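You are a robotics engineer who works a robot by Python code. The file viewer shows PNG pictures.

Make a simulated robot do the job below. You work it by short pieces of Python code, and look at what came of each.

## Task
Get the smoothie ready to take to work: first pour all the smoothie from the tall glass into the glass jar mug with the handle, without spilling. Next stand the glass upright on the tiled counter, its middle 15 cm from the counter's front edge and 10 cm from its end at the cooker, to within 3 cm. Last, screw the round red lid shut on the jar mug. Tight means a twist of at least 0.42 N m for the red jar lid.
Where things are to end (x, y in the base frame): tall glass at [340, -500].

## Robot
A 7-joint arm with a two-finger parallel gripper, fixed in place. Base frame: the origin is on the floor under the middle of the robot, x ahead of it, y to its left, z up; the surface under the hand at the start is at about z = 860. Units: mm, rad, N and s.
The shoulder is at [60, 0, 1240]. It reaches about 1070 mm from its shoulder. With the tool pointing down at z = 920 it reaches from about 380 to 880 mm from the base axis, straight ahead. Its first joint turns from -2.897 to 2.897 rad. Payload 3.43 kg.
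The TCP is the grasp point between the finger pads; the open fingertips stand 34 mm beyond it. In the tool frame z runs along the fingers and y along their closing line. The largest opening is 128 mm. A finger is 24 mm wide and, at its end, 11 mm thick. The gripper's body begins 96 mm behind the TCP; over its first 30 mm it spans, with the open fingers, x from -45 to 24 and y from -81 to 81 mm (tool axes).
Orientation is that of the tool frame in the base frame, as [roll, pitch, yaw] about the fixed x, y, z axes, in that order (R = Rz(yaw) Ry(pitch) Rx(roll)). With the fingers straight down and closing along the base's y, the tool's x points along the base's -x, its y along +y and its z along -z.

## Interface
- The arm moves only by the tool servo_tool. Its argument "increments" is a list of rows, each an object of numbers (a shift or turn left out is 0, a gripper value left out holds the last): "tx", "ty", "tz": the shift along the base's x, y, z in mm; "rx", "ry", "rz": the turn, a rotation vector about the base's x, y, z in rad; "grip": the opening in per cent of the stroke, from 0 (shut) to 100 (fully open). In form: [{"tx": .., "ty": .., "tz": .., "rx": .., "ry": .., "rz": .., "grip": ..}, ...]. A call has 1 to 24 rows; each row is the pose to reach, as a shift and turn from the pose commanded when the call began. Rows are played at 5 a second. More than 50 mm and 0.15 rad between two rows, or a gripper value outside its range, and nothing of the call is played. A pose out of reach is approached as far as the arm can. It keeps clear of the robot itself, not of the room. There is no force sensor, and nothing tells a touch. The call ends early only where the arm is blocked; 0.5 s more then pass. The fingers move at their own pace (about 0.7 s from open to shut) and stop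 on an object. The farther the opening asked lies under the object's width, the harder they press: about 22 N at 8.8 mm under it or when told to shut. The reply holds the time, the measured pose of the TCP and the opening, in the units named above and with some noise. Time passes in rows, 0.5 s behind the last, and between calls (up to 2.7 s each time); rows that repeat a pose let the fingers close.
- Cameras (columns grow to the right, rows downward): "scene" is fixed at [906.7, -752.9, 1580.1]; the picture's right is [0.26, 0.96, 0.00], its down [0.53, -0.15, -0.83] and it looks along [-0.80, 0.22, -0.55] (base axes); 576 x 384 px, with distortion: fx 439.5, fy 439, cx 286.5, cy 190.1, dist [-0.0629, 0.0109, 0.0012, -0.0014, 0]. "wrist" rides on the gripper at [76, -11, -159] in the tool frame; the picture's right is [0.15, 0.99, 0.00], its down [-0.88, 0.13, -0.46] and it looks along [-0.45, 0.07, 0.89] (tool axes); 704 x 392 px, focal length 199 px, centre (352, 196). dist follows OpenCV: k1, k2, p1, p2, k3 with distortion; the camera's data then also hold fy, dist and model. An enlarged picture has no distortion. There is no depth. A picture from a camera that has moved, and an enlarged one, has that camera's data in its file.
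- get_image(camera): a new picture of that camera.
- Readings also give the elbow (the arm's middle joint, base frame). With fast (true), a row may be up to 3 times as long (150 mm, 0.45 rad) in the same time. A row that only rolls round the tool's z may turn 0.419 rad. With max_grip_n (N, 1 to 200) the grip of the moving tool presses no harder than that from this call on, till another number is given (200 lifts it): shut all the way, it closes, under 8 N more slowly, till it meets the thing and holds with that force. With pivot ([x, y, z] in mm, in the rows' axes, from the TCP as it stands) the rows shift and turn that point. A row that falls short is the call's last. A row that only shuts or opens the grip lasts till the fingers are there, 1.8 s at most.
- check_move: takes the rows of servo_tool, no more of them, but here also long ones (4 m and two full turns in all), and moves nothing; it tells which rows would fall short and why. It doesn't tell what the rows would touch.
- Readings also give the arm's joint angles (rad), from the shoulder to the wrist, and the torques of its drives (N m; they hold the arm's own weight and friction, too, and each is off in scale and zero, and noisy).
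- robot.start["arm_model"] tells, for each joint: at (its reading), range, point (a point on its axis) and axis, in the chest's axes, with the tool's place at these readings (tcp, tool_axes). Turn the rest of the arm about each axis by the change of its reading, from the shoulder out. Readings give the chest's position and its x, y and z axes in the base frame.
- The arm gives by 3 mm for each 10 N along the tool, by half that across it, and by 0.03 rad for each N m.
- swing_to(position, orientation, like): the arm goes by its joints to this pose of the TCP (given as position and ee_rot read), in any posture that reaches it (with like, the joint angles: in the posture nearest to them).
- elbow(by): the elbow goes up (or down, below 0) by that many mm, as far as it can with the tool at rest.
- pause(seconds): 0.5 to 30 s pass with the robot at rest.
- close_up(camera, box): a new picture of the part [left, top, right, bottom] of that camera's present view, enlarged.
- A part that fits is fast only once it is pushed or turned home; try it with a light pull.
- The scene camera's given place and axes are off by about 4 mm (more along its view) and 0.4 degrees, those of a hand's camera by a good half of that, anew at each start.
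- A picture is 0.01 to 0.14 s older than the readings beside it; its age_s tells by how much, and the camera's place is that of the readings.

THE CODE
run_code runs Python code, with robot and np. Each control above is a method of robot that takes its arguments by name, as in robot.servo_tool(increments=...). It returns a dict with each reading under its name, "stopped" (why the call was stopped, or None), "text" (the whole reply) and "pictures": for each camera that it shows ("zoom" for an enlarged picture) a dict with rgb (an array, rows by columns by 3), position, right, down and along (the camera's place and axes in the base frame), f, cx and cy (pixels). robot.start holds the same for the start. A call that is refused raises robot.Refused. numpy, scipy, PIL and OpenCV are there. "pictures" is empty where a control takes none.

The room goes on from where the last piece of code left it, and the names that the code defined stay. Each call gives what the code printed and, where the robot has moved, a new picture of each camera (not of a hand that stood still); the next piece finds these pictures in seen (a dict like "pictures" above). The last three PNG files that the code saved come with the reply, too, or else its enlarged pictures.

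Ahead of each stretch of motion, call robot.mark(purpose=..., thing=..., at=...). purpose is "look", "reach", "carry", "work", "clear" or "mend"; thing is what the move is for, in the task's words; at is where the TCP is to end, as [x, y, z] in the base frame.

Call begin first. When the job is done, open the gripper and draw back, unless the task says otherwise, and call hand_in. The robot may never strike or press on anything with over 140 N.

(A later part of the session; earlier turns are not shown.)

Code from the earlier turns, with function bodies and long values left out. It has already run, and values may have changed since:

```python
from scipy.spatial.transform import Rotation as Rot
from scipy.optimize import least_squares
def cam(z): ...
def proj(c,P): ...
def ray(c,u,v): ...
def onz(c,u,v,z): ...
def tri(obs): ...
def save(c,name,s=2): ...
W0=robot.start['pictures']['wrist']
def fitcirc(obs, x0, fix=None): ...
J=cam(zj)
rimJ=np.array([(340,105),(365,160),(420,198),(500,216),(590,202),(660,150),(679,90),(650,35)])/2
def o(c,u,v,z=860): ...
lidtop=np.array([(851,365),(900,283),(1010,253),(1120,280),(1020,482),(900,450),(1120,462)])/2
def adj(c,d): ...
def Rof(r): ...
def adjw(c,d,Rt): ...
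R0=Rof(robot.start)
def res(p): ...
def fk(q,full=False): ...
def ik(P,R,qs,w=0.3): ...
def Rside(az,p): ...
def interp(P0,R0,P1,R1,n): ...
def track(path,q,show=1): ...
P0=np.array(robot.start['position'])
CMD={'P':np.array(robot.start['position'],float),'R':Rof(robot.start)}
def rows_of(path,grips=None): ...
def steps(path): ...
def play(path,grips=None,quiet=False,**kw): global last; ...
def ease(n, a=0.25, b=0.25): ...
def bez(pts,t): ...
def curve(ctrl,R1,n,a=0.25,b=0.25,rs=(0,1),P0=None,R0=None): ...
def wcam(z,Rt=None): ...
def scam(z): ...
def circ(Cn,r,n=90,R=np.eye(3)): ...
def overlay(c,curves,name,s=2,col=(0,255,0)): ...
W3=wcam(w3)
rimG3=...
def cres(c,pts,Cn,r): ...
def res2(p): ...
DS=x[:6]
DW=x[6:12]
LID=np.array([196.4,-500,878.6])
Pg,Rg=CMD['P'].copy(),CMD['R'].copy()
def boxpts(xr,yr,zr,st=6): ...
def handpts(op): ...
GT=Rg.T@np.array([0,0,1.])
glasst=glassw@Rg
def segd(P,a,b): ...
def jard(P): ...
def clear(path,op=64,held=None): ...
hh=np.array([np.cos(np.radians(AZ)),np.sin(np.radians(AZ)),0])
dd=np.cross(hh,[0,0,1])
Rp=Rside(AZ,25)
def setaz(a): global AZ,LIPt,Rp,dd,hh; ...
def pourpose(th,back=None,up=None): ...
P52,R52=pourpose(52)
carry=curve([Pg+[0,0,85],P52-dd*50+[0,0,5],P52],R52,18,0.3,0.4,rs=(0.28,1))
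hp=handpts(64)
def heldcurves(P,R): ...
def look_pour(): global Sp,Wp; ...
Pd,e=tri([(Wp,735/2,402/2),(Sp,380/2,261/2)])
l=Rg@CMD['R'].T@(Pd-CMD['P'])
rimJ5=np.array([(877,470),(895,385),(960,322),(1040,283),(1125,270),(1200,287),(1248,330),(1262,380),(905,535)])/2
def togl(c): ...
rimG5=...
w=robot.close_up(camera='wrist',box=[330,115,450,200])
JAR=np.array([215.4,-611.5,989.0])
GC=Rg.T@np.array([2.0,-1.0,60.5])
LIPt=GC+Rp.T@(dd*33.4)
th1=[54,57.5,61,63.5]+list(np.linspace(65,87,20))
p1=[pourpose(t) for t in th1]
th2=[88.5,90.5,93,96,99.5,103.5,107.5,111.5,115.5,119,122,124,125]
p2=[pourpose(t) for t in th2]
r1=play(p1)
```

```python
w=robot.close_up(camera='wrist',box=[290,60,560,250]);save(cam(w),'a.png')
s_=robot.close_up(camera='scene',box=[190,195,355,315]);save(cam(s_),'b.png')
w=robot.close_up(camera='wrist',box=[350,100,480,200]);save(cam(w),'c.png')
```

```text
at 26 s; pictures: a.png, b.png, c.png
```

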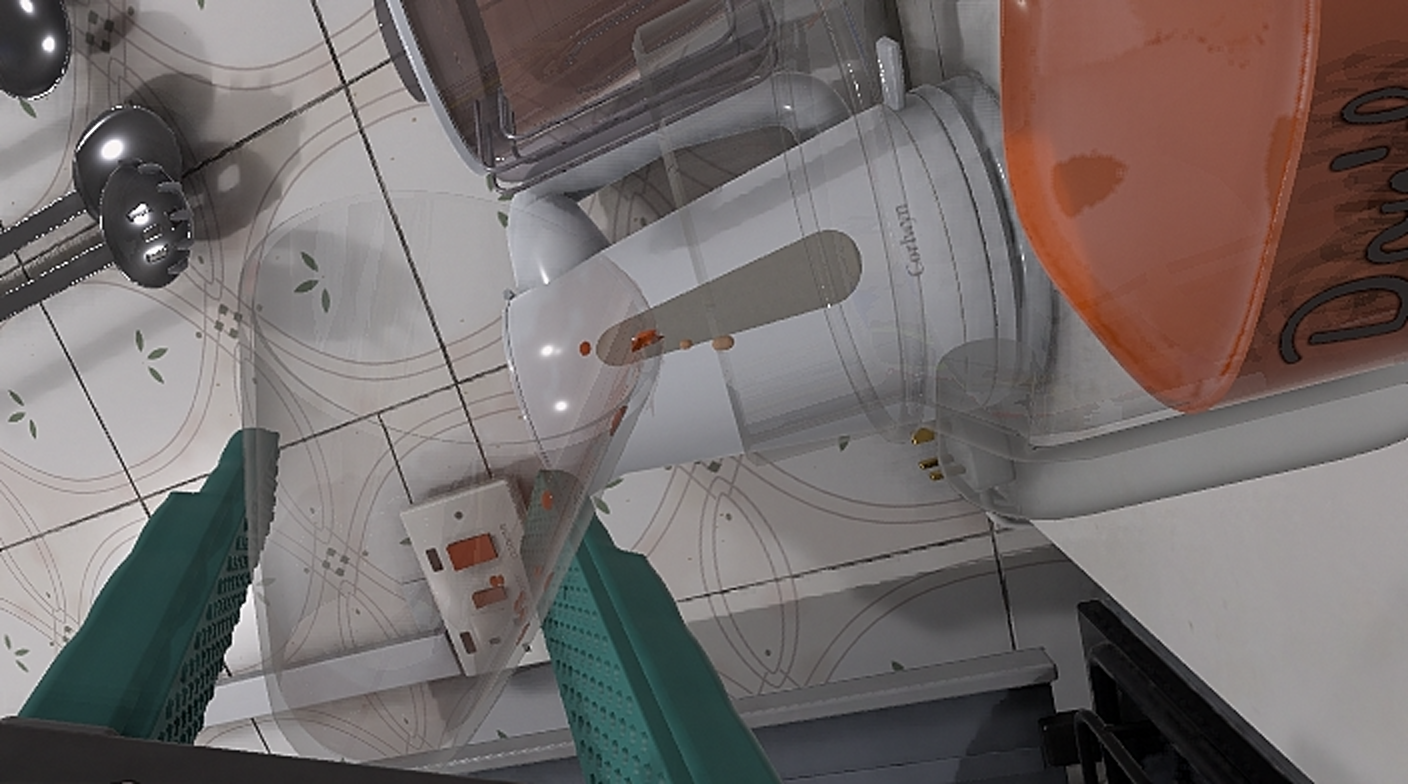

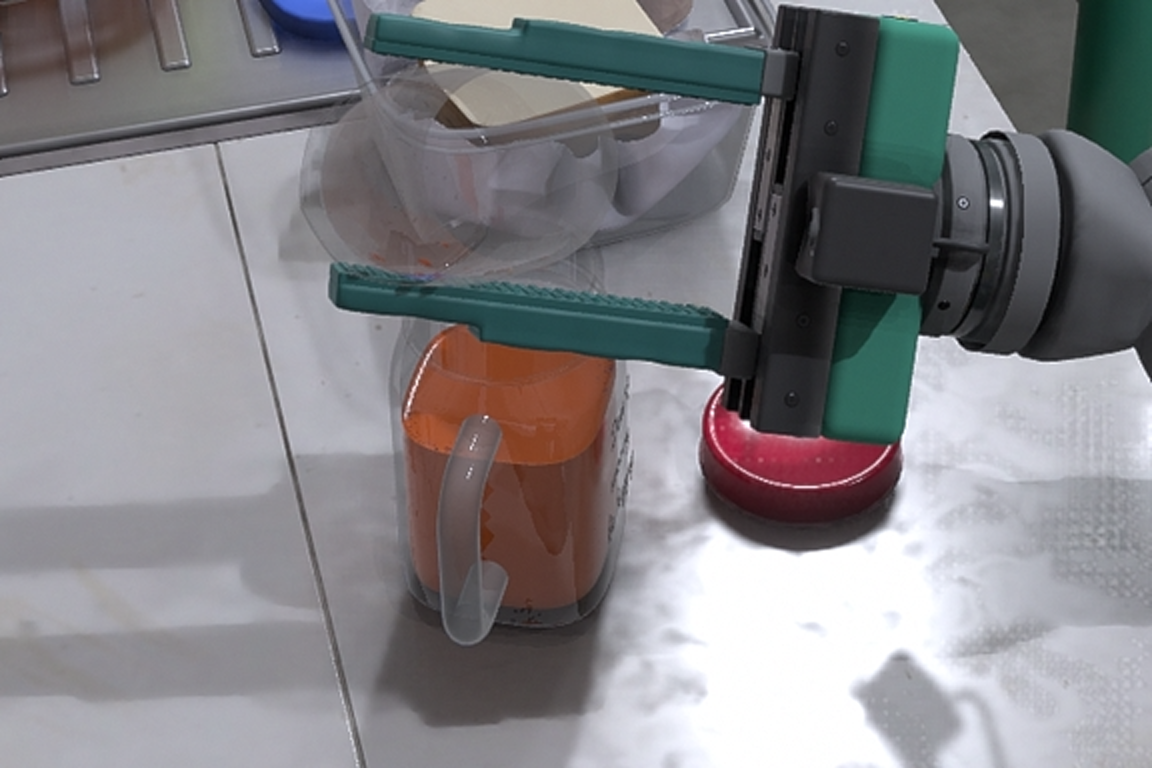

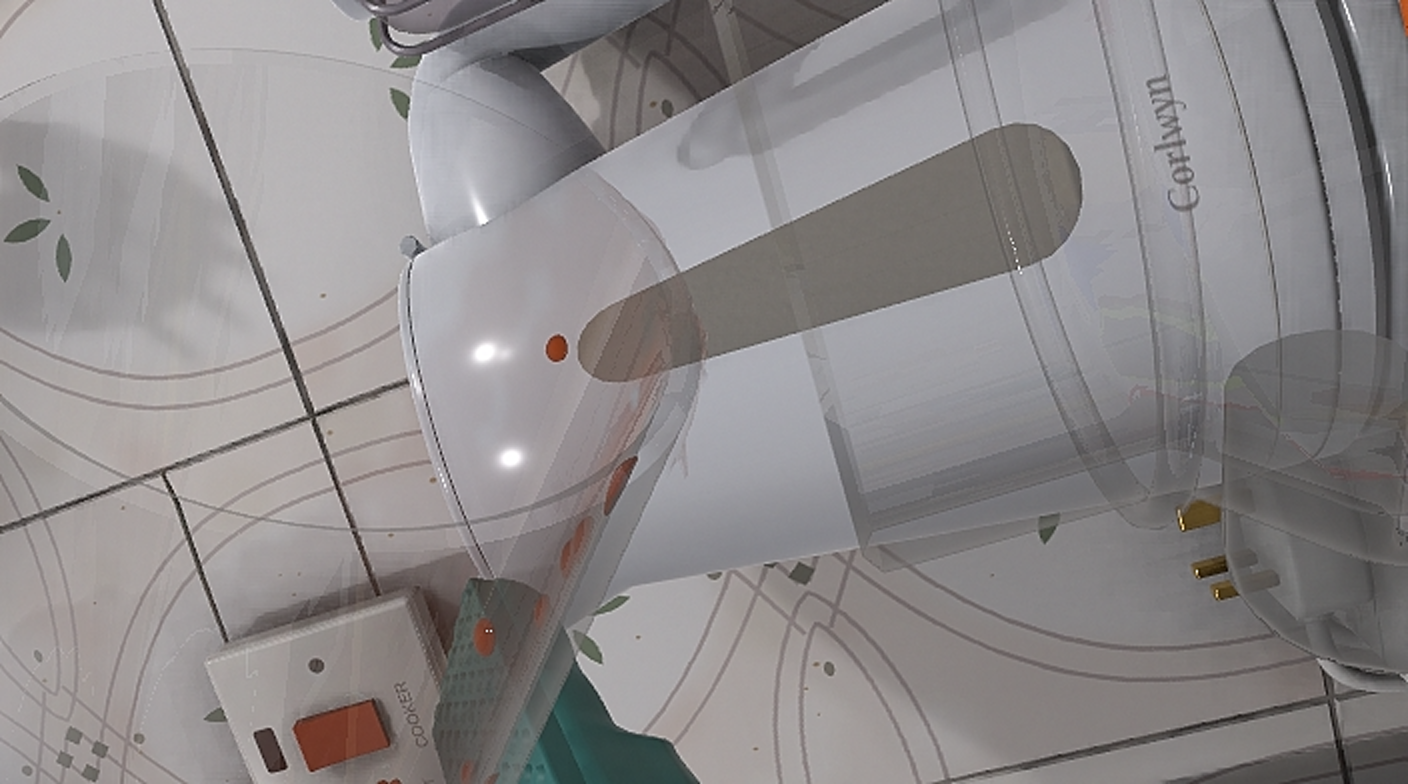

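```python
r=robot.pause(seconds=5)
w=robot.close_up(camera='wrist',box=[290,60,560,250]);save(cam(w),'a.png')
w=robot.close_up(camera='wrist',box=[310,110,470,245]);save(cam(w),'c.png')
```

```text
at 33 s; pictures: scene, wrist, a.png, c.png
```

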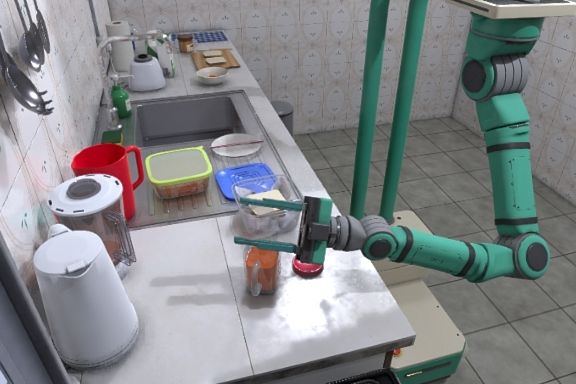

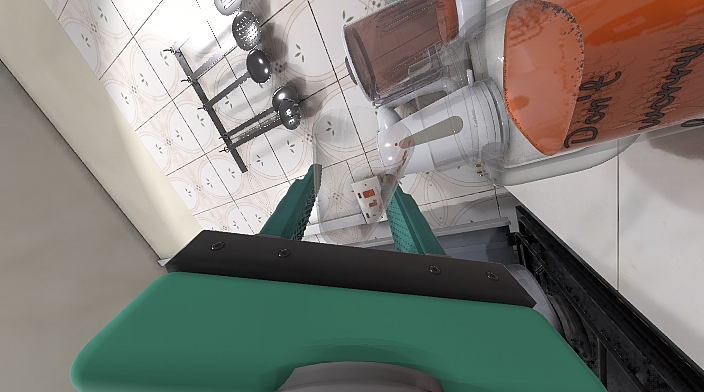

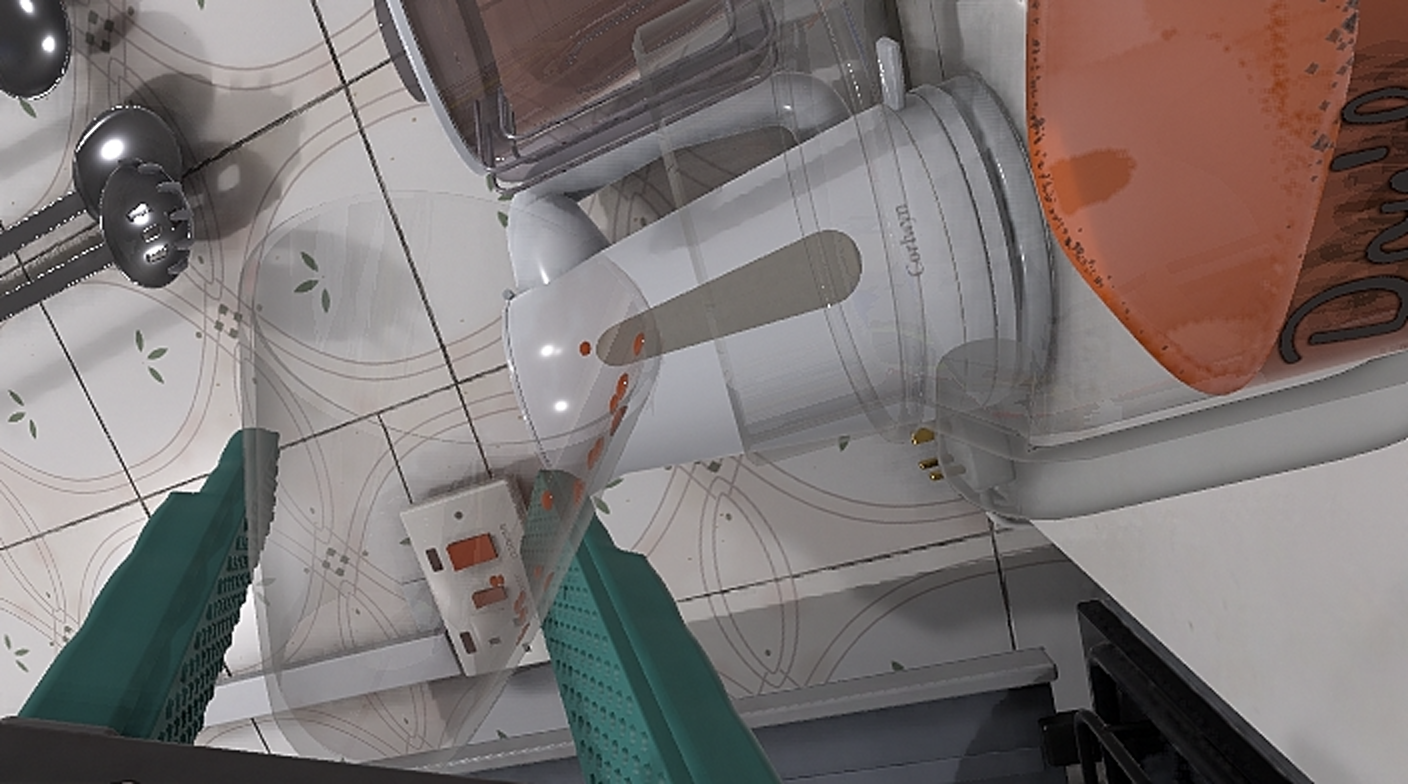

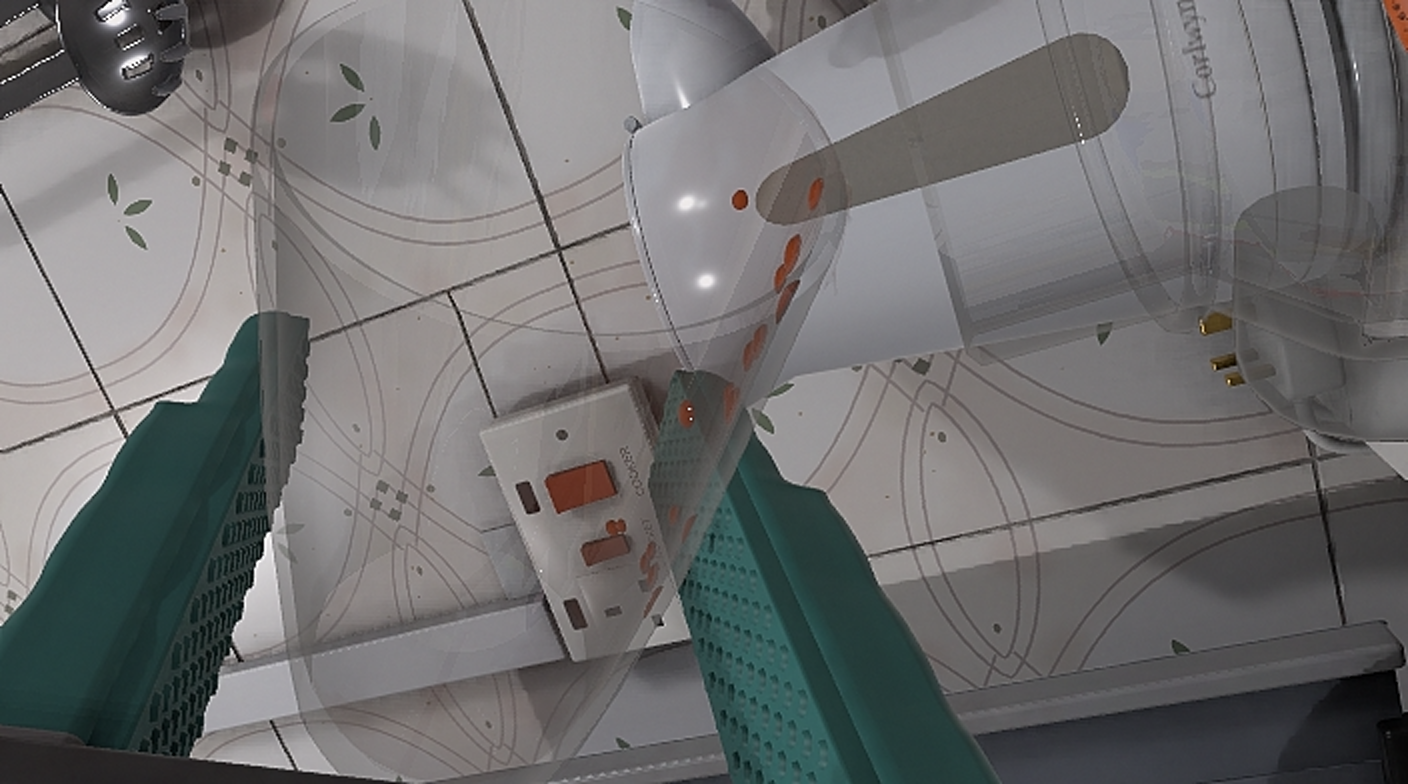

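```python
Rpl=Rside(-105,25)
GCt=GC-GT*60.5
Ppl=np.array([340,-500,926.])-Rpl@GCt
back=[pourpose(t,up=u) for t,u in ((122,11),(116,12),(108,13),(100,15),(92,18),(84,23),(76,30))]
Pb,Rb=back[-1]
seg=curve([Pb+[40,15,12],Ppl+[0,-20,110],Ppl+[0,0,45]],Rpl,14,0.12,0.25,rs=(0,0.92),P0=Pb,R0=Rb)
# even out the turn: about 8 degrees a row
rv=Rot.from_matrix(Rpl@Rb.T).as_rotvec(); n=int(np.ceil(np.linalg.norm(rv)/0.135))
us=np.minimum(1,np.arange(1,15)/n)
seg=[(P,Rot.from_rotvec(rv*u).as_matrix()@Rb) for (P,_),u in zip(seg,us)]
path=back+seg[:-2]
Pe=path[-1][0]
down=curve([Ppl+[0,0,30],Ppl],Rpl,5,0,0.8,P0=Pe,R0=Rpl)
path=path+down
print(len(path),steps(path),n);clear(path,held=glasst)
q=track(path,np.array(last['joint angles']),4)
print(robot.check_move(increments=rows_of(path))['text'])
w=robot.close_up(camera='wrist',box=[280,100,480,250]);Wq=wcam(w)
cc=GC@CMD['R'].T+CMD['P']
overlay(Wq,[circ([0,0,0],33.4,40)@Rg@CMD['R'].T+cc,circ([0,0,-127],31,40)@Rg@CMD['R'].T+cc],'a.png')
```

```text
24 (np.float64(18.02610750619726), 0.13962634015954656) 10
[ 250. -632. 1059.] {'fingers': (22, 129), 'body': (38, 65), 'cam': (77, 92), 'held': (8, 137)}
[ 256. -635. 1056.] {'fingers': (21, 129), 'body': (37, 75), 'cam': (79, 104), 'held': (9, 138)}
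[ 263. -639. 1050.] {'fingers': (20, 128), 'body': (37, 82), 'cam': (83, 121), 'held': (10, 139)}
[ 269. -643. 1045.] {'fingers': (19, 128), 'body': (37, 88), 'cam': (88, 140), 'held': (12, 141)}
[ 274. -646. 1040.] {'fingers': (18, 130), 'body': (38, 97), 'cam': (93, 159), 'held': (15, 145)}
[ 278. -648. 1037.] {'fingers': (16, 127), 'body': (38, 98), 'cam': (97, 174), 'held': (18, 139)}
[ 281. -650. 1035.] {'fingers': (14, 124), 'body': (39, 99), 'cam': (103, 188), 'held': (22, 129)}
[ 286. -648. 1036.] {'fingers': (15, 126), 'body': (44, 102), 'cam': (113, 202), 'held': (28, 123)}
[ 297. -639. 1038.] {'fingers': (22, 129), 'body': (57, 107), 'cam': (130, 217), 'held': (36, 120)}
[ 306. -625. 1039.] {'fingers': (27, 130), 'body': (74, 112), 'cam': (149, 230), 'held': (43, 115)}
[ 313. -610. 1038.] {'fingers': (33, 131), 'body': (92, 118), 'cam': (168, 242), 'held': (49, 110)}
[ 319. -594. 1036.] {'fingers': (34, 131), 'body': (110, 123), 'cam': (185, 251), 'held': (52, 105)}
[ 324. -579. 1032.] {'fingers': (37, 130), 'body': (127, 128), 'cam': (201, 257), 'held': (57, 100)}
[ 328. -563. 1027.] {'fingers': (42, 128), 'body': (143, 133), 'cam': (215, 262), 'held': (59, 95)}
[ 331. -548. 1021.] {'fingers': (49, 126), 'body': (157, 137), 'cam': (228, 263), 'held': (63, 90)}
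[ 334. -533. 1013.] {'fingers': (56, 122), 'body': (170, 140), 'cam': (238, 261), 'held': (69, 84)}
[ 336. -520. 1002.] {'fingers': (63, 117), 'body': (181, 142), 'cam': (247, 255), 'held': (75, 77)}
[ 337. -510.  990.] {'fingers': (68, 105), 'body': (186, 130), 'cam': (249, 243), 'held': (83, 65)}
[ 338. -503.  980.] {'fingers': (71, 95), 'body': (188, 120), 'cam': (250, 233), 'held': (88, 55)}
[ 338. -501.  962.] {'fingers': (72, 77), 'body': (185, 102), 'cam': (244, 215), 'held': (89, 37)}
[ 338. -500.  946.] {'fingers': (73, 61), 'body': (181, 86), 'cam': (239, 199), 'held': (89, 21)}
[ 338. -500.  935.] {'fingers': (73, 50), 'body': (179, 75), 'cam': (234, 188), 'held': (89, 10)}
[ 338. -500.  928.] {'fingers': (73, 43), 'body': (178, 68), 'cam': (232, 181), 'held': (89, 3)}
[ 338. -500.  926.] {'fingers': (73, 41), 'body': (178, 66), 'cam': (231, 179), 'held': (89, 1)}
[ 268.83 -642.99 1045.27] [0.   0.53 1.34 2.03 2.45 0.43 1.81] 0.0 elbow [288. -40. 869.] wr [ 292. -394. 1027.]
[ 285.74 -648.08 1035.93] [0.14 0.52 1.11 2.04 2.43 0.77 1.33] 0.0 elbow [287. -69. 872.] wr [ 309. -401. 1071.]
[ 319.27 -594.24 1035.73] [0.1  0.51 0.99 2.11 2.29 1.07 0.9 ] 0.0 elbow [288. -56. 871.] wr [ 347. -356. 1109.]
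[ 333.99 -533.37 1012.53] [0.02 0.46 0.9  2.14 2.12 1.31 0.52] 0.0 elbow [277. -36. 862.] wr [ 385. -310. 1114.]
[ 337.72 -501.4   961.97] [-0.07  0.33  0.91  2.13  2.08  1.38  0.56] 0.0 elbow [230. -19. 837.] wr [ 397. -282. 1068.]
[ 337.76 -499.98  926.  ] [-0.11  0.26  0.92  2.09  2.09  1.37  0.66] 0.0 elbow [200. -17. 826.] wr [ 397. -280. 1032.]
every row is in reach
at 33 s; pictures: scene, wrist, a.png
```

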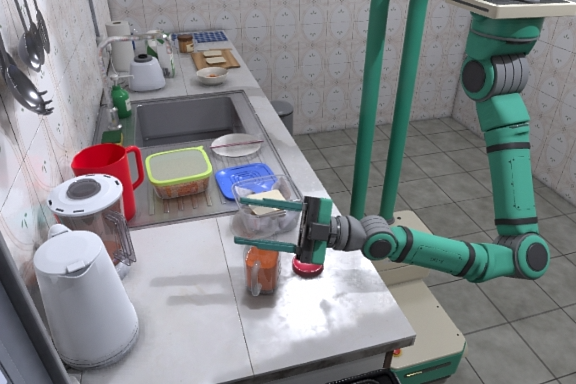

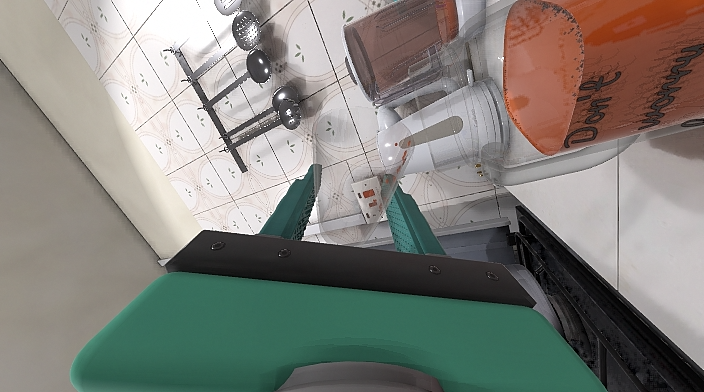

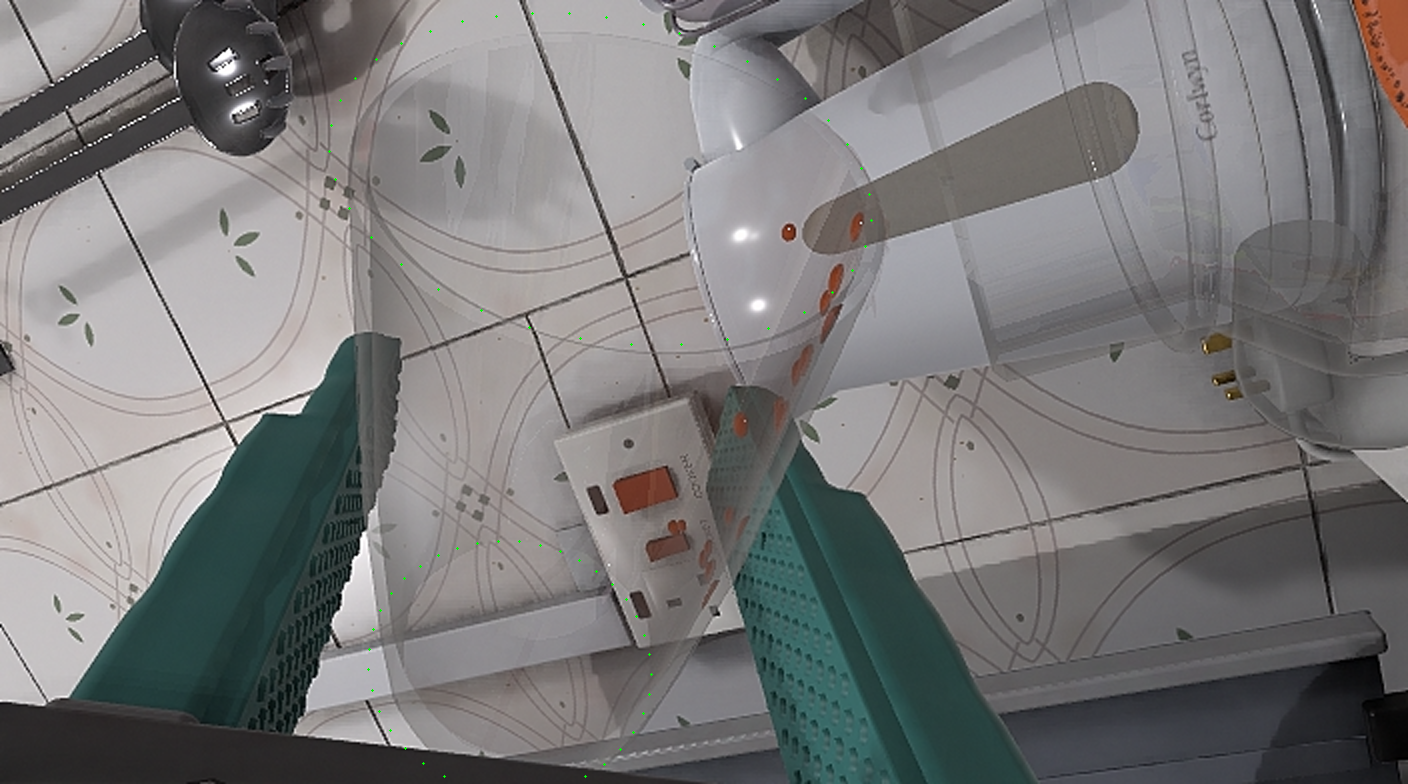

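```python
TC={'position':np.array([76,-11,-159.]),**{k:R0.T@W0[k] for k in ('right','down','along')}}
print(R0.T@(W0['position']-P0),TC)
def toolcam(c):
    c=dict(cam(c) if 'pictures' in c else c);c.update(TC);return adj(c,DW)
def gl(c):
    c=toolcam(c);c['position']=Rg@c['position']
    for k in ('right','down','along'): c[k]=Rg@c[k]
    return c
def fitr(c,pts,r,x0):
    s=least_squares(lambda p:cres(c,pts,p,r),x0);return s.x,np.std(s.fun)
rimG6=np.array([(353,160),(375,100),(450,48),(560,32),(690,48),(810,110),(865,165),(886,225),(850,305),(790,340),(660,353),(530,325),(410,265)])/2
print('before closing',fitr(gl(W3),rimG3,33.5,[0,0,60]))
print('52',fitr(gl(Wp),rimG5,33.5,[0,0,60]))
print('125',fitr(gl(Wq),rimG6,33.5,[0,0,60]))
```

```text
[  75.98  -11.27 -159.52] {'position': array([  76.,  -11., -159.]), 'right': array([ 0.14,  0.99, -0.  ]), 'down': array([-0.88,  0.13, -0.46]), 'along': array([-0.45,  0.07,  0.89])}
before closing (array([-1.44,  2.54, 61.34]), np.float64(0.25950730844209263))
52 (array([ 0.03, -0.06, 59.39]), np.float64(0.5467799814784166))
125 (array([-0.65, -0.81, 59.06]), np.float64(0.4834822296927543))
at 33 s; pictures: none, as the robot has not moved
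```

```python
shift=np.array([340,-500,926.])-Ppl
path=[(P+shift*min(1,max(0,(i-6)/10)),R) for i,(P,R) in enumerate(path)]
robot.mark(purpose='carry',thing='tall glass',at=path[-1][0].tolist())
r=play(path)
w=robot.close_up(camera='wrist',box=[250,100,500,250]);Wr=wcam(w)
overlay(Wr,[circ([340,-500,987],33.5,40),circ([340,-500,859.5],31,40)],'a.png')
s_=robot.close_up(camera='scene',box=[260,240,425,350]);Sr=scam(s_)
overlay(Sr,[circ([340,-500,987],33.5,40),circ([340,-500,859.5],31,40)],'b.png')
```

```text
t 37.7 pos [339.9, -501.8, 927.0] err [-0.1 -1.8  1. ] rot err [-2.7 -7.8  1.4] open 64.2
  q [-0.051, 0.253, 0.85, 2.082, 2.098, 1.384, 0.682] tau [0.9, 14.49, -2.47, 10.39, -0.66, -0.87, -0.21] elbow [196.2, -23.7, 826.4]
at 39 s; pictures: scene, wrist, a.png, b.png
```

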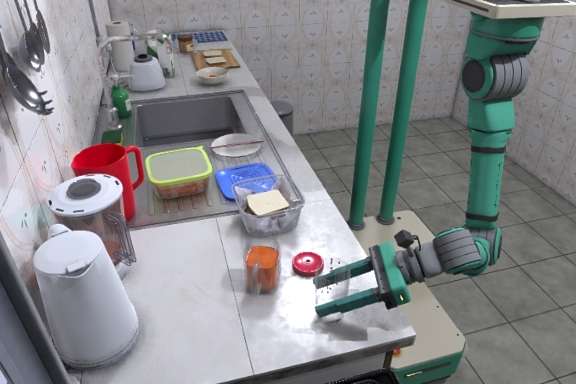

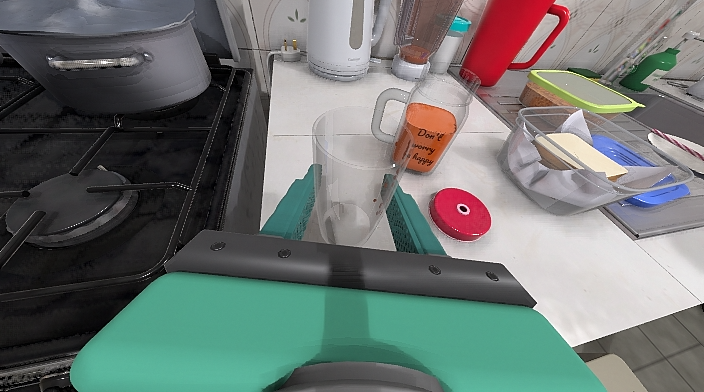

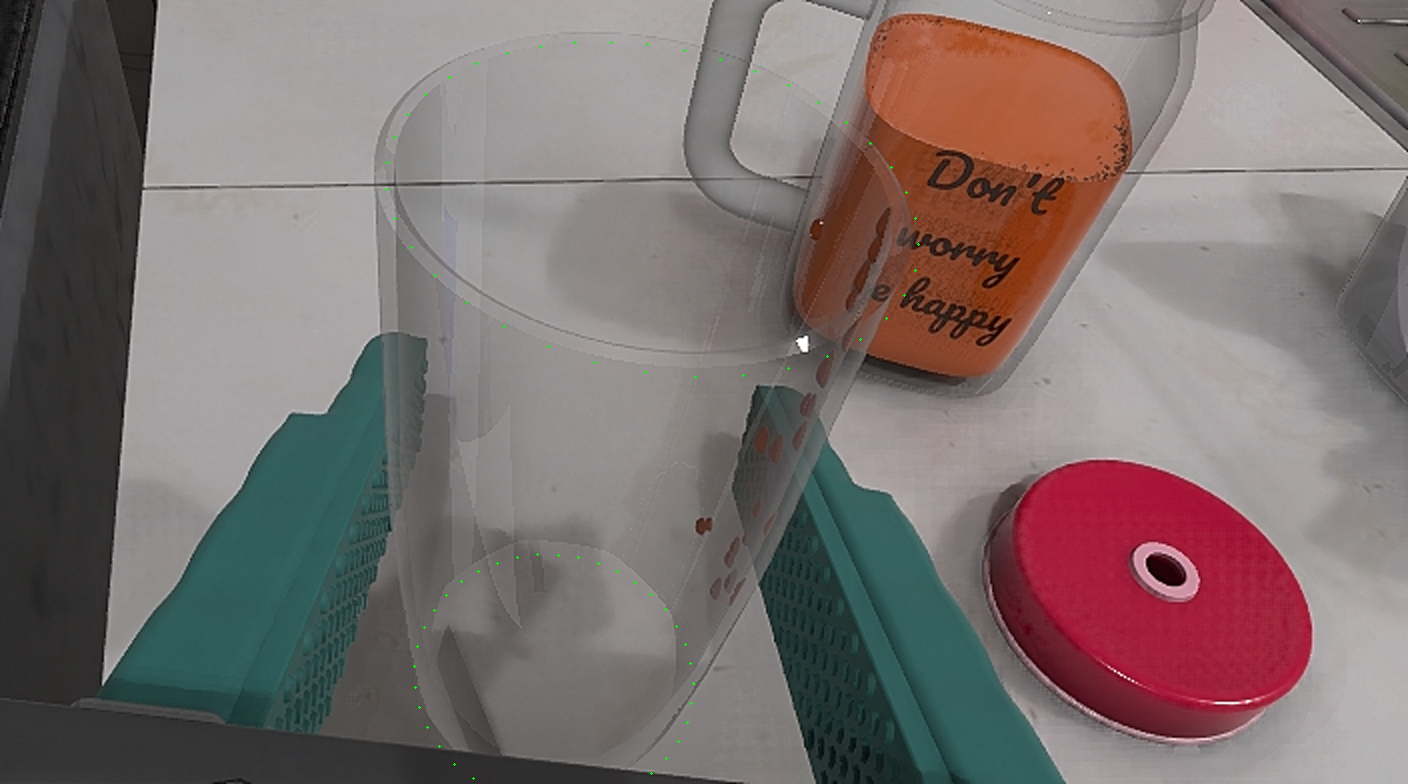

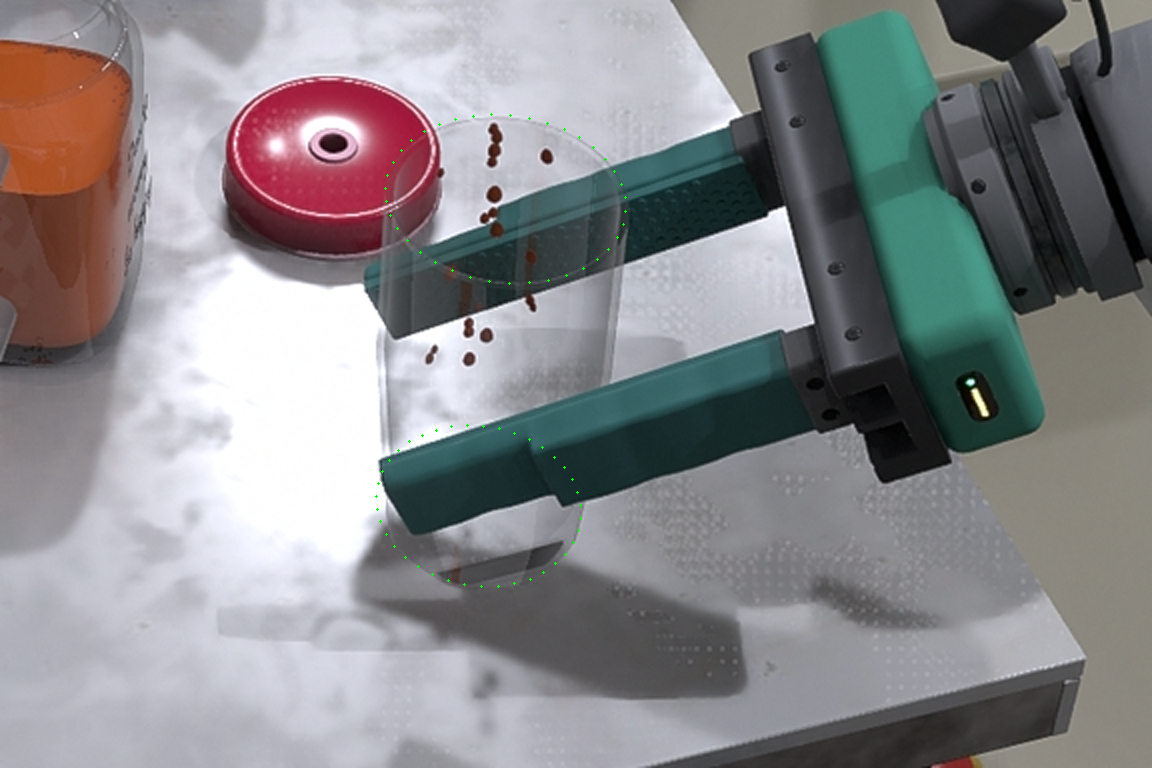

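```python
print(onz(Wr,1165/2,570/2,878.6),onz(Sr,333/2,143/2,878.6),tri([(Wr,1165/2,570/2),(Sr,333/2,143/2)]))
lidr=np.array([(1013,530),(1040,477),(1100,460),(1190,478),(1270,535),(1311,620),(1280,690),(1200,702),(1110,668),(1040,605)])/2
lidb=np.array([(984,560),(1000,620),(1060,690),(1130,730),(1190,742),(1240,730)])/2
print(fitcirc([(Wr,lidr),(adj(J,DS),lidtop)],[196,-500,878,35]),fitcirc([(Wr,lidb)],[196,-500,860,35],860))
def Rdown(az): return Rside(az,90)
Ppl=CMD['P'].copy()
def tolid(azl,n=24):
    top=np.array([LID[0],LID[1],985.])
    ctrl=[Ppl+[12,45,150],[290,-450,1130],[200,-490,1110],top]
    pp=curve(ctrl,Rpl,n,0.15,0.25)
    out=[]
    us=np.r_[0,0,ease(n-2,0.12,0.12)]
    rv=Rot.from_matrix(Rdown(azl)@Rpl.T).as_rotvec()
    for (P,_),u in zip(pp,us):
        out.append((P,Rot.from_rotvec(rv*u).as_matrix()@Rpl))
    return out
def gld(P):
    d=np.hypot(P[:,0]-340,P[:,1]+500)-34;h=P[:,2]-988
    return np.hypot(np.maximum(d,0),np.maximum(h,0))+np.minimum(np.maximum(d,h),0)
for azl in (35,):
    path=tolid(azl);print(steps(path))
    hp=handpts(100)
    for P,R in path: print(P.round(),{k:(round(gld(v@R.T+P).min()),round(jard(v@R.T+P).min())) for k,v in hp.items()})
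    q=track(path,np.array(last['joint angles']),3)
    q=track(interp(path[-1][0],path[-1][1],np.array([LID[0],LID[1],897]),path[-1][1],3),q,3)
    q=track(interp(np.array([LID[0],LID[1],897]),path[-1][1],np.array([LID[0],LID[1],1040]),path[-1][1],4),q,4)
    q=track(interp(np.array([LID[0],LID[1],1040]),path[-1][1],np.array([JAR[0],JAR[1],1012]),path[-1][1],4),q,4)
    print(robot.check_move(increments=rows_of(path))['text'])
```

```text
[ 195.72 -496.64  878.6 ] [ 196.76 -500.74  878.6 ] (array([ 191.65, -499.01,  874.04]), [0.33083805539177985, 0.3308380553917255])
(array([ 192.1, -499.6,  873.2,   35.8]), np.float64(0.75)) (array([ 192.2, -498.9, -154.5,   37.5]), np.float64(0.16))
(np.float64(18.19293093247044), 0.13204354589820605)
[ 340. -499.  928.] {'fingers': (16, 71), 'body': (44, 180), 'cam': (96, 233)}
[ 341. -497.  936.] {'fingers': (16, 73), 'body': (47, 183), 'cam': (102, 238)}
[ 341. -494.  948.] {'fingers': (15, 75), 'body': (54, 187), 'cam': (112, 246)}
[ 341. -489.  965.] {'fingers': (14, 77), 'body': (65, 192), 'cam': (127, 254)}
[ 340. -484.  982.] {'fingers': (12, 78), 'body': (77, 194), 'cam': (143, 261)}
[ 338. -479. 1000.] {'fingers': (10, 82), 'body': (90, 198), 'cam': (160, 269)}
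[ 335. -475. 1017.] {'fingers': (7, 86), 'body': (104, 202), 'cam': (177, 277)}
[ 330. -471. 1034.] {'fingers': (7, 90), 'body': (119, 206), 'cam': (194, 285)}
[ 323. -468. 1051.] {'fingers': (18, 95), 'body': (134, 211), 'cam': (210, 294)}
[ 313. -466. 1066.] {'fingers': (30, 101), 'body': (150, 215), 'cam': (225, 301)}
[ 301. -466. 1079.] {'fingers': (41, 106), 'body': (166, 220), 'cam': (238, 307)}
[ 285. -467. 1088.] {'fingers': (52, 108), 'body': (180, 224), 'cam': (249, 309)}
[ 268. -470. 1092.] {'fingers': (61, 106), 'body': (191, 225), 'cam': (254, 306)}
[ 250. -474. 1089.] {'fingers': (66, 99), 'body': (195, 220), 'cam': (255, 298)}
[ 235. -479. 1081.] {'fingers': (70, 87), 'body': (195, 211), 'cam': (251, 286)}
[ 222. -484. 1069.] {'fingers': (76, 72), 'body': (192, 198), 'cam': (243, 271)}
[ 213. -489. 1054.] {'fingers': (84, 54), 'body': (187, 182), 'cam': (231, 254)}
[ 205. -493. 1038.] {'fingers': (94, 36), 'body': (177, 163), 'cam': (217, 236)}
[ 201. -496. 1022.] {'fingers': (89, 21), 'body': (165, 144), 'cam': (200, 218)}
[ 198. -498. 1009.] {'fingers': (85, 16), 'body': (152, 126), 'cam': (184, 204)}
[ 197. -499.  998.] {'fingers': (82, 8), 'body': (137, 112), 'cam': (170, 193)}
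[ 197. -499.  991.] {'fingers': (77, 10), 'body': (123, 100), 'cam': (160, 184)}
[ 196. -500.  986.] {'fingers': (73, 13), 'body': (114, 94), 'cam': (153, 180)}
[ 196. -500.  985.] {'fingers': (72, 13), 'body': (111, 92), 'cam': (151, 178)}
[ 341.19 -493.51  947.95] [-0.05  0.28  0.84  2.13  2.1   1.41  0.6 ] 0.0 elbow [207. -23. 829.] wr [ 397. -273. 1055.]
[ 338.45 -479.35  999.63] [0.02 0.33 0.81 2.31 2.31 1.52 0.08] 0.0 elbow [229. -33. 838.] wr [ 352. -262. 1125.]
[ 323.04 -468.35 1050.55] [ 0.2   0.5   0.77  2.44  2.52  1.78 -0.53] 0.0 elbow [284. -73. 872.] wr [ 293. -272. 1204.]
[ 285.21 -466.8  1088.02] [ 0.25  0.87  0.96  2.47  2.45  2.01 -1.32] 0.0 elbow [ 388. -117.  976.] wr [ 228. -307. 1273.]
[ 235.01 -479.46 1080.81] [ 0.32  1.22  1.19  2.37  2.17  2.01 -2.09] 0.0 elbow [ 442. -166. 1106.] wr [ 169. -366. 1295.]
[ 205.42 -492.76 1037.88] [ 0.42  1.27  1.27  2.22  2.02  2.01 -2.51] 0.0 elbow [ 428. -205. 1121.] wr [ 151. -428. 1274.]
[ 197.19 -498.75  998.45] [ 0.45  1.21  1.27  2.06  1.91  2.01 -2.79] 0.0 elbow [ 413. -214. 1097.] wr [ 174. -479. 1248.]
[ 196.4 -500.   985. ] [ 0.46  1.17  1.25  1.98  1.84  2.01 -2.93] 0.0 elbow [ 408. -213. 1083.] wr [ 196. -500. 1236.]
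[ 196.4 -500.   897. ] [ 0.41  1.07  1.39  1.96  1.99  1.9  -2.86] 0.0 elbow [ 399. -188. 1038.] wr [ 196. -500. 1148.]
[ 196.4 -500.  1040. ] [ 0.47  1.29  1.21  1.97  1.7   2.01 -2.98] 0.0 elbow [ 419. -225. 1133.] wr [ 196. -500. 1291.]
[ 215.4 -611.5 1012. ] [ 0.63  1.33  1.25  1.6   1.81  1.89 -2.76] 0.0 elbow [ 383. -281. 1150.] wr [ 215. -611. 1263.]
every row is in reach
at 39 s; pictures: scene, wrist
```

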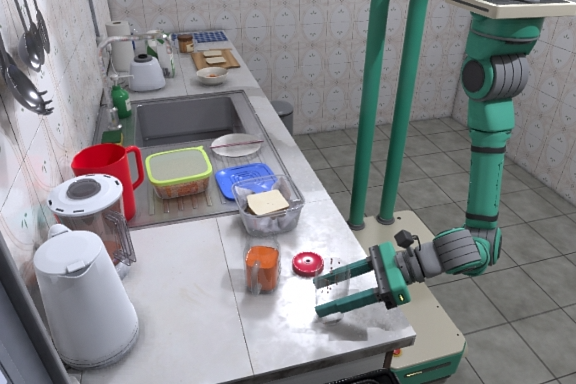

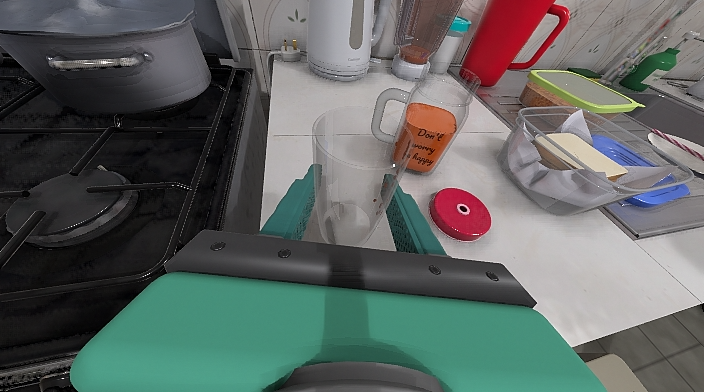

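```python
LID=np.array([194.5,-499.5,877.])
Rl=Rdown(-65)
top=np.array([LID[0],LID[1],975.])
n=17
pp=curve([Ppl+[12,50,135],[300,-440,1100],[195,-480,1090],top],Rpl,n,0.15,0.25)
us=np.r_[0,0,0,0,ease(n-6,0.15,0.15),1,1]
rv=Rot.from_matrix(Rl@Rpl.T).as_rotvec()
path=[(P,Rot.from_rotvec(rv*u).as_matrix()@Rpl) for (P,_),u in zip(pp,us)]
hp=handpts(100)
cl=[(round(min(gld(v@R.T+P).min() for v in hp.values())),round(min(jard(v@R.T+P).min() for v in hp.values()))) for P,R in path]
print(steps(path),cl)
ck=robot.check_move(increments=rows_of(path))['text'];print(ck)
if min(min(c) for c in cl)>=12 and 'every row' in ck:
    robot.mark(purpose='clear',thing='tall glass',at=path[5][0].tolist())
    r=play([(CMD['P'],CMD['R'])]+path[:7],80)
    robot.mark(purpose='reach',thing='round red lid',at=[LID[0],LID[1],897])
    r=play(path[7:],76)
```

```text
(np.float64(24.15867954428074), 0.14028916930460908) [(16, 72), (15, 77), (14, 84), (10, 92), (4, 101), (14, 106), (28, 111), (39, 112), (42, 107), (40, 98), (39, 87), (38, 76), (44, 64), (47, 59), (47, 58), (47, 57), (47, 56)]
every row is in reach
at 39 s; pictures: scene, wrist
```

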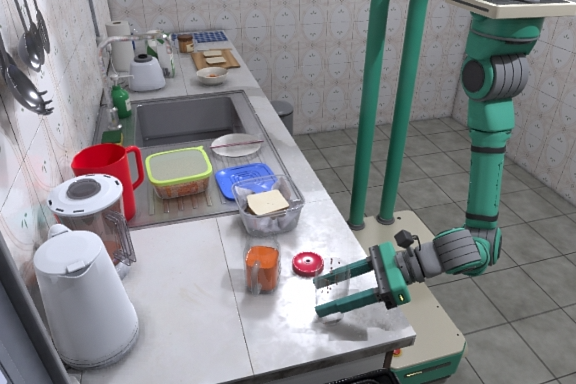

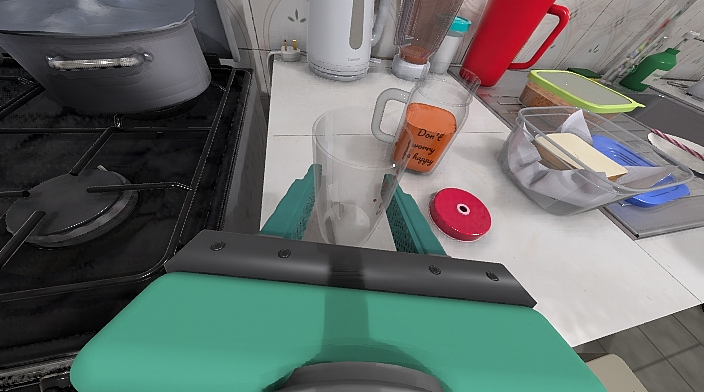

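```python
pp=curve([Ppl+[22,70,110],[365,-425,1095],[195,-470,1100],top],Rpl,n,0.15,0.25)
path=[(P,Rot.from_rotvec(rv*u).as_matrix()@Rpl) for (P,_),u in zip(pp,us)]
hp=handpts(102)
cl=[(round(min(gld(v@R.T+P).min() for v in hp.values())),round(min(jard(v@R.T+P).min() for v in hp.values()))) for P,R in path]
print(steps(path),cl)
ck=robot.check_move(increments=rows_of(path))['text'];print(ck)
if min(min(c) for c in cl)>=12 and 'every row' in ck:
    robot.mark(purpose='clear',thing='tall glass',at=Ppl.tolist())
    r=play([(CMD['P'],CMD['R'])],80)
    robot.mark(purpose='reach',thing='round red lid',at=[LID[0],LID[1],897])
    r=play(path,[80]*10+[76]*7)
```

```text
(np.float64(25.362008353949804), 0.14028916930460908) [(17, 73), (17, 81), (16, 93), (17, 105), (17, 119), (22, 125), (32, 127), (39, 122), (39, 113), (37, 101), (35, 89), (33, 78), (42, 65), (46, 60), (46, 59), (46, 57), (46, 57)]
every row is in reach
t 39.4 pos [339.6, -501.8, 926.7] err [-0.4 -1.8  0.7] rot err [-0.8 -0.9 -0.1] open 102.1
  q [-0.051, 0.255, 0.85, 2.08, 2.094, 1.386, 0.675] tau [1.12, 15.44, -2.2, 9.48, -0.78, -1.12, -0.17] elbow [197.1, -24.4, 824.3]
t 43.3 pos [194.7, -499.6, 976.5] err [ 0.2 -0.1  1.5] rot err [ 3.   0.7 -3.5] open 96.8
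  q [0.4, 1.431, 1.494, 1.983, 1.667, 1.698, -1.232] tau [0.91, 26.12, -13.5, 1.04, 0.17, -0.02, -0.13] elbow [441.3, -206.0, 1182.0]
at 43 s; pictures: scene, wrist
```

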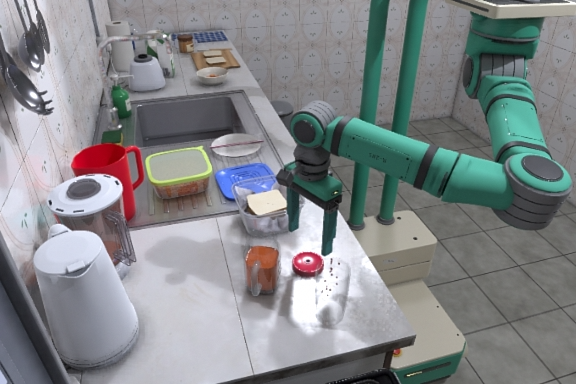

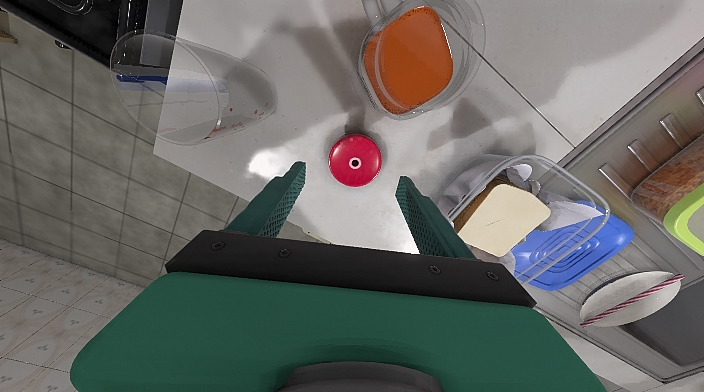

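```python
def avgpose(n=12):
    Ps=[];Rs=[];T=[];Q=[]
    for i in range(n):
        g=robot.get_image(camera='wrist')
        if 'position' in g:
            Ps.append(g['position']);Rs.append(Rof(g));T.append(g['joint torques']);Q.append(g['joint angles'])
        else:
            c=g['pictures']['wrist'];M=np.c_[c['right'],c['down'],c['along']]@np.c_[TC['right'],TC['down'],TC['along']].T
            Rs.append(M);Ps.append(c['position']-M@TC['position'])
    return np.mean(Ps,0),Rot.from_matrix(Rs).mean().as_matrix(),np.std(Ps,0),np.array(T),np.array(Q)
Pa,Ra,sd,T,Q=avgpose()
print(Pa,sd,Rot.from_matrix(Ra@CMD['R'].T).as_rotvec()*1000,T.mean(0) if len(T) else None,T.std(0) if len(T) else None, Q.std(0)*1000 if len(T) else None)
def worldcam(c,P,R,dw=None):
    c=dict(cam(c) if 'pictures' in c else c);c.update(TC);c=adj(c,DW if dw is None else dw)
    c['position']=P+R@c['position']
    for k in ('right','down','along'): c[k]=R@c[k]
    return c
w6=robot.close_up(camera='wrist',box=[297,125,415,191]);w7=robot.close_up(camera='wrist',box=[330,0,540,125])
s6=robot.close_up(camera='scene',box=[240,190,360,290])
W6,W7=worldcam(w6,Pa,Ra),worldcam(w7,Pa,Ra)
overlay(W6,[circ(LID,35.5,40)],'a.png');overlay(W7,[circ(JAR,32.2,40)],'b.png');overlay(scam(s6),[circ(JAR,32.2,40),circ(LID,35.5,40)],'c.png')
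P6,R6=Pa,Ra
```

```text
[ 195.46 -501.65  976.72] [0. 0. 0.] [ 1.06 -1.22 -0.92] None None None
at 43 s; pictures: a.png, b.png, c.png
```

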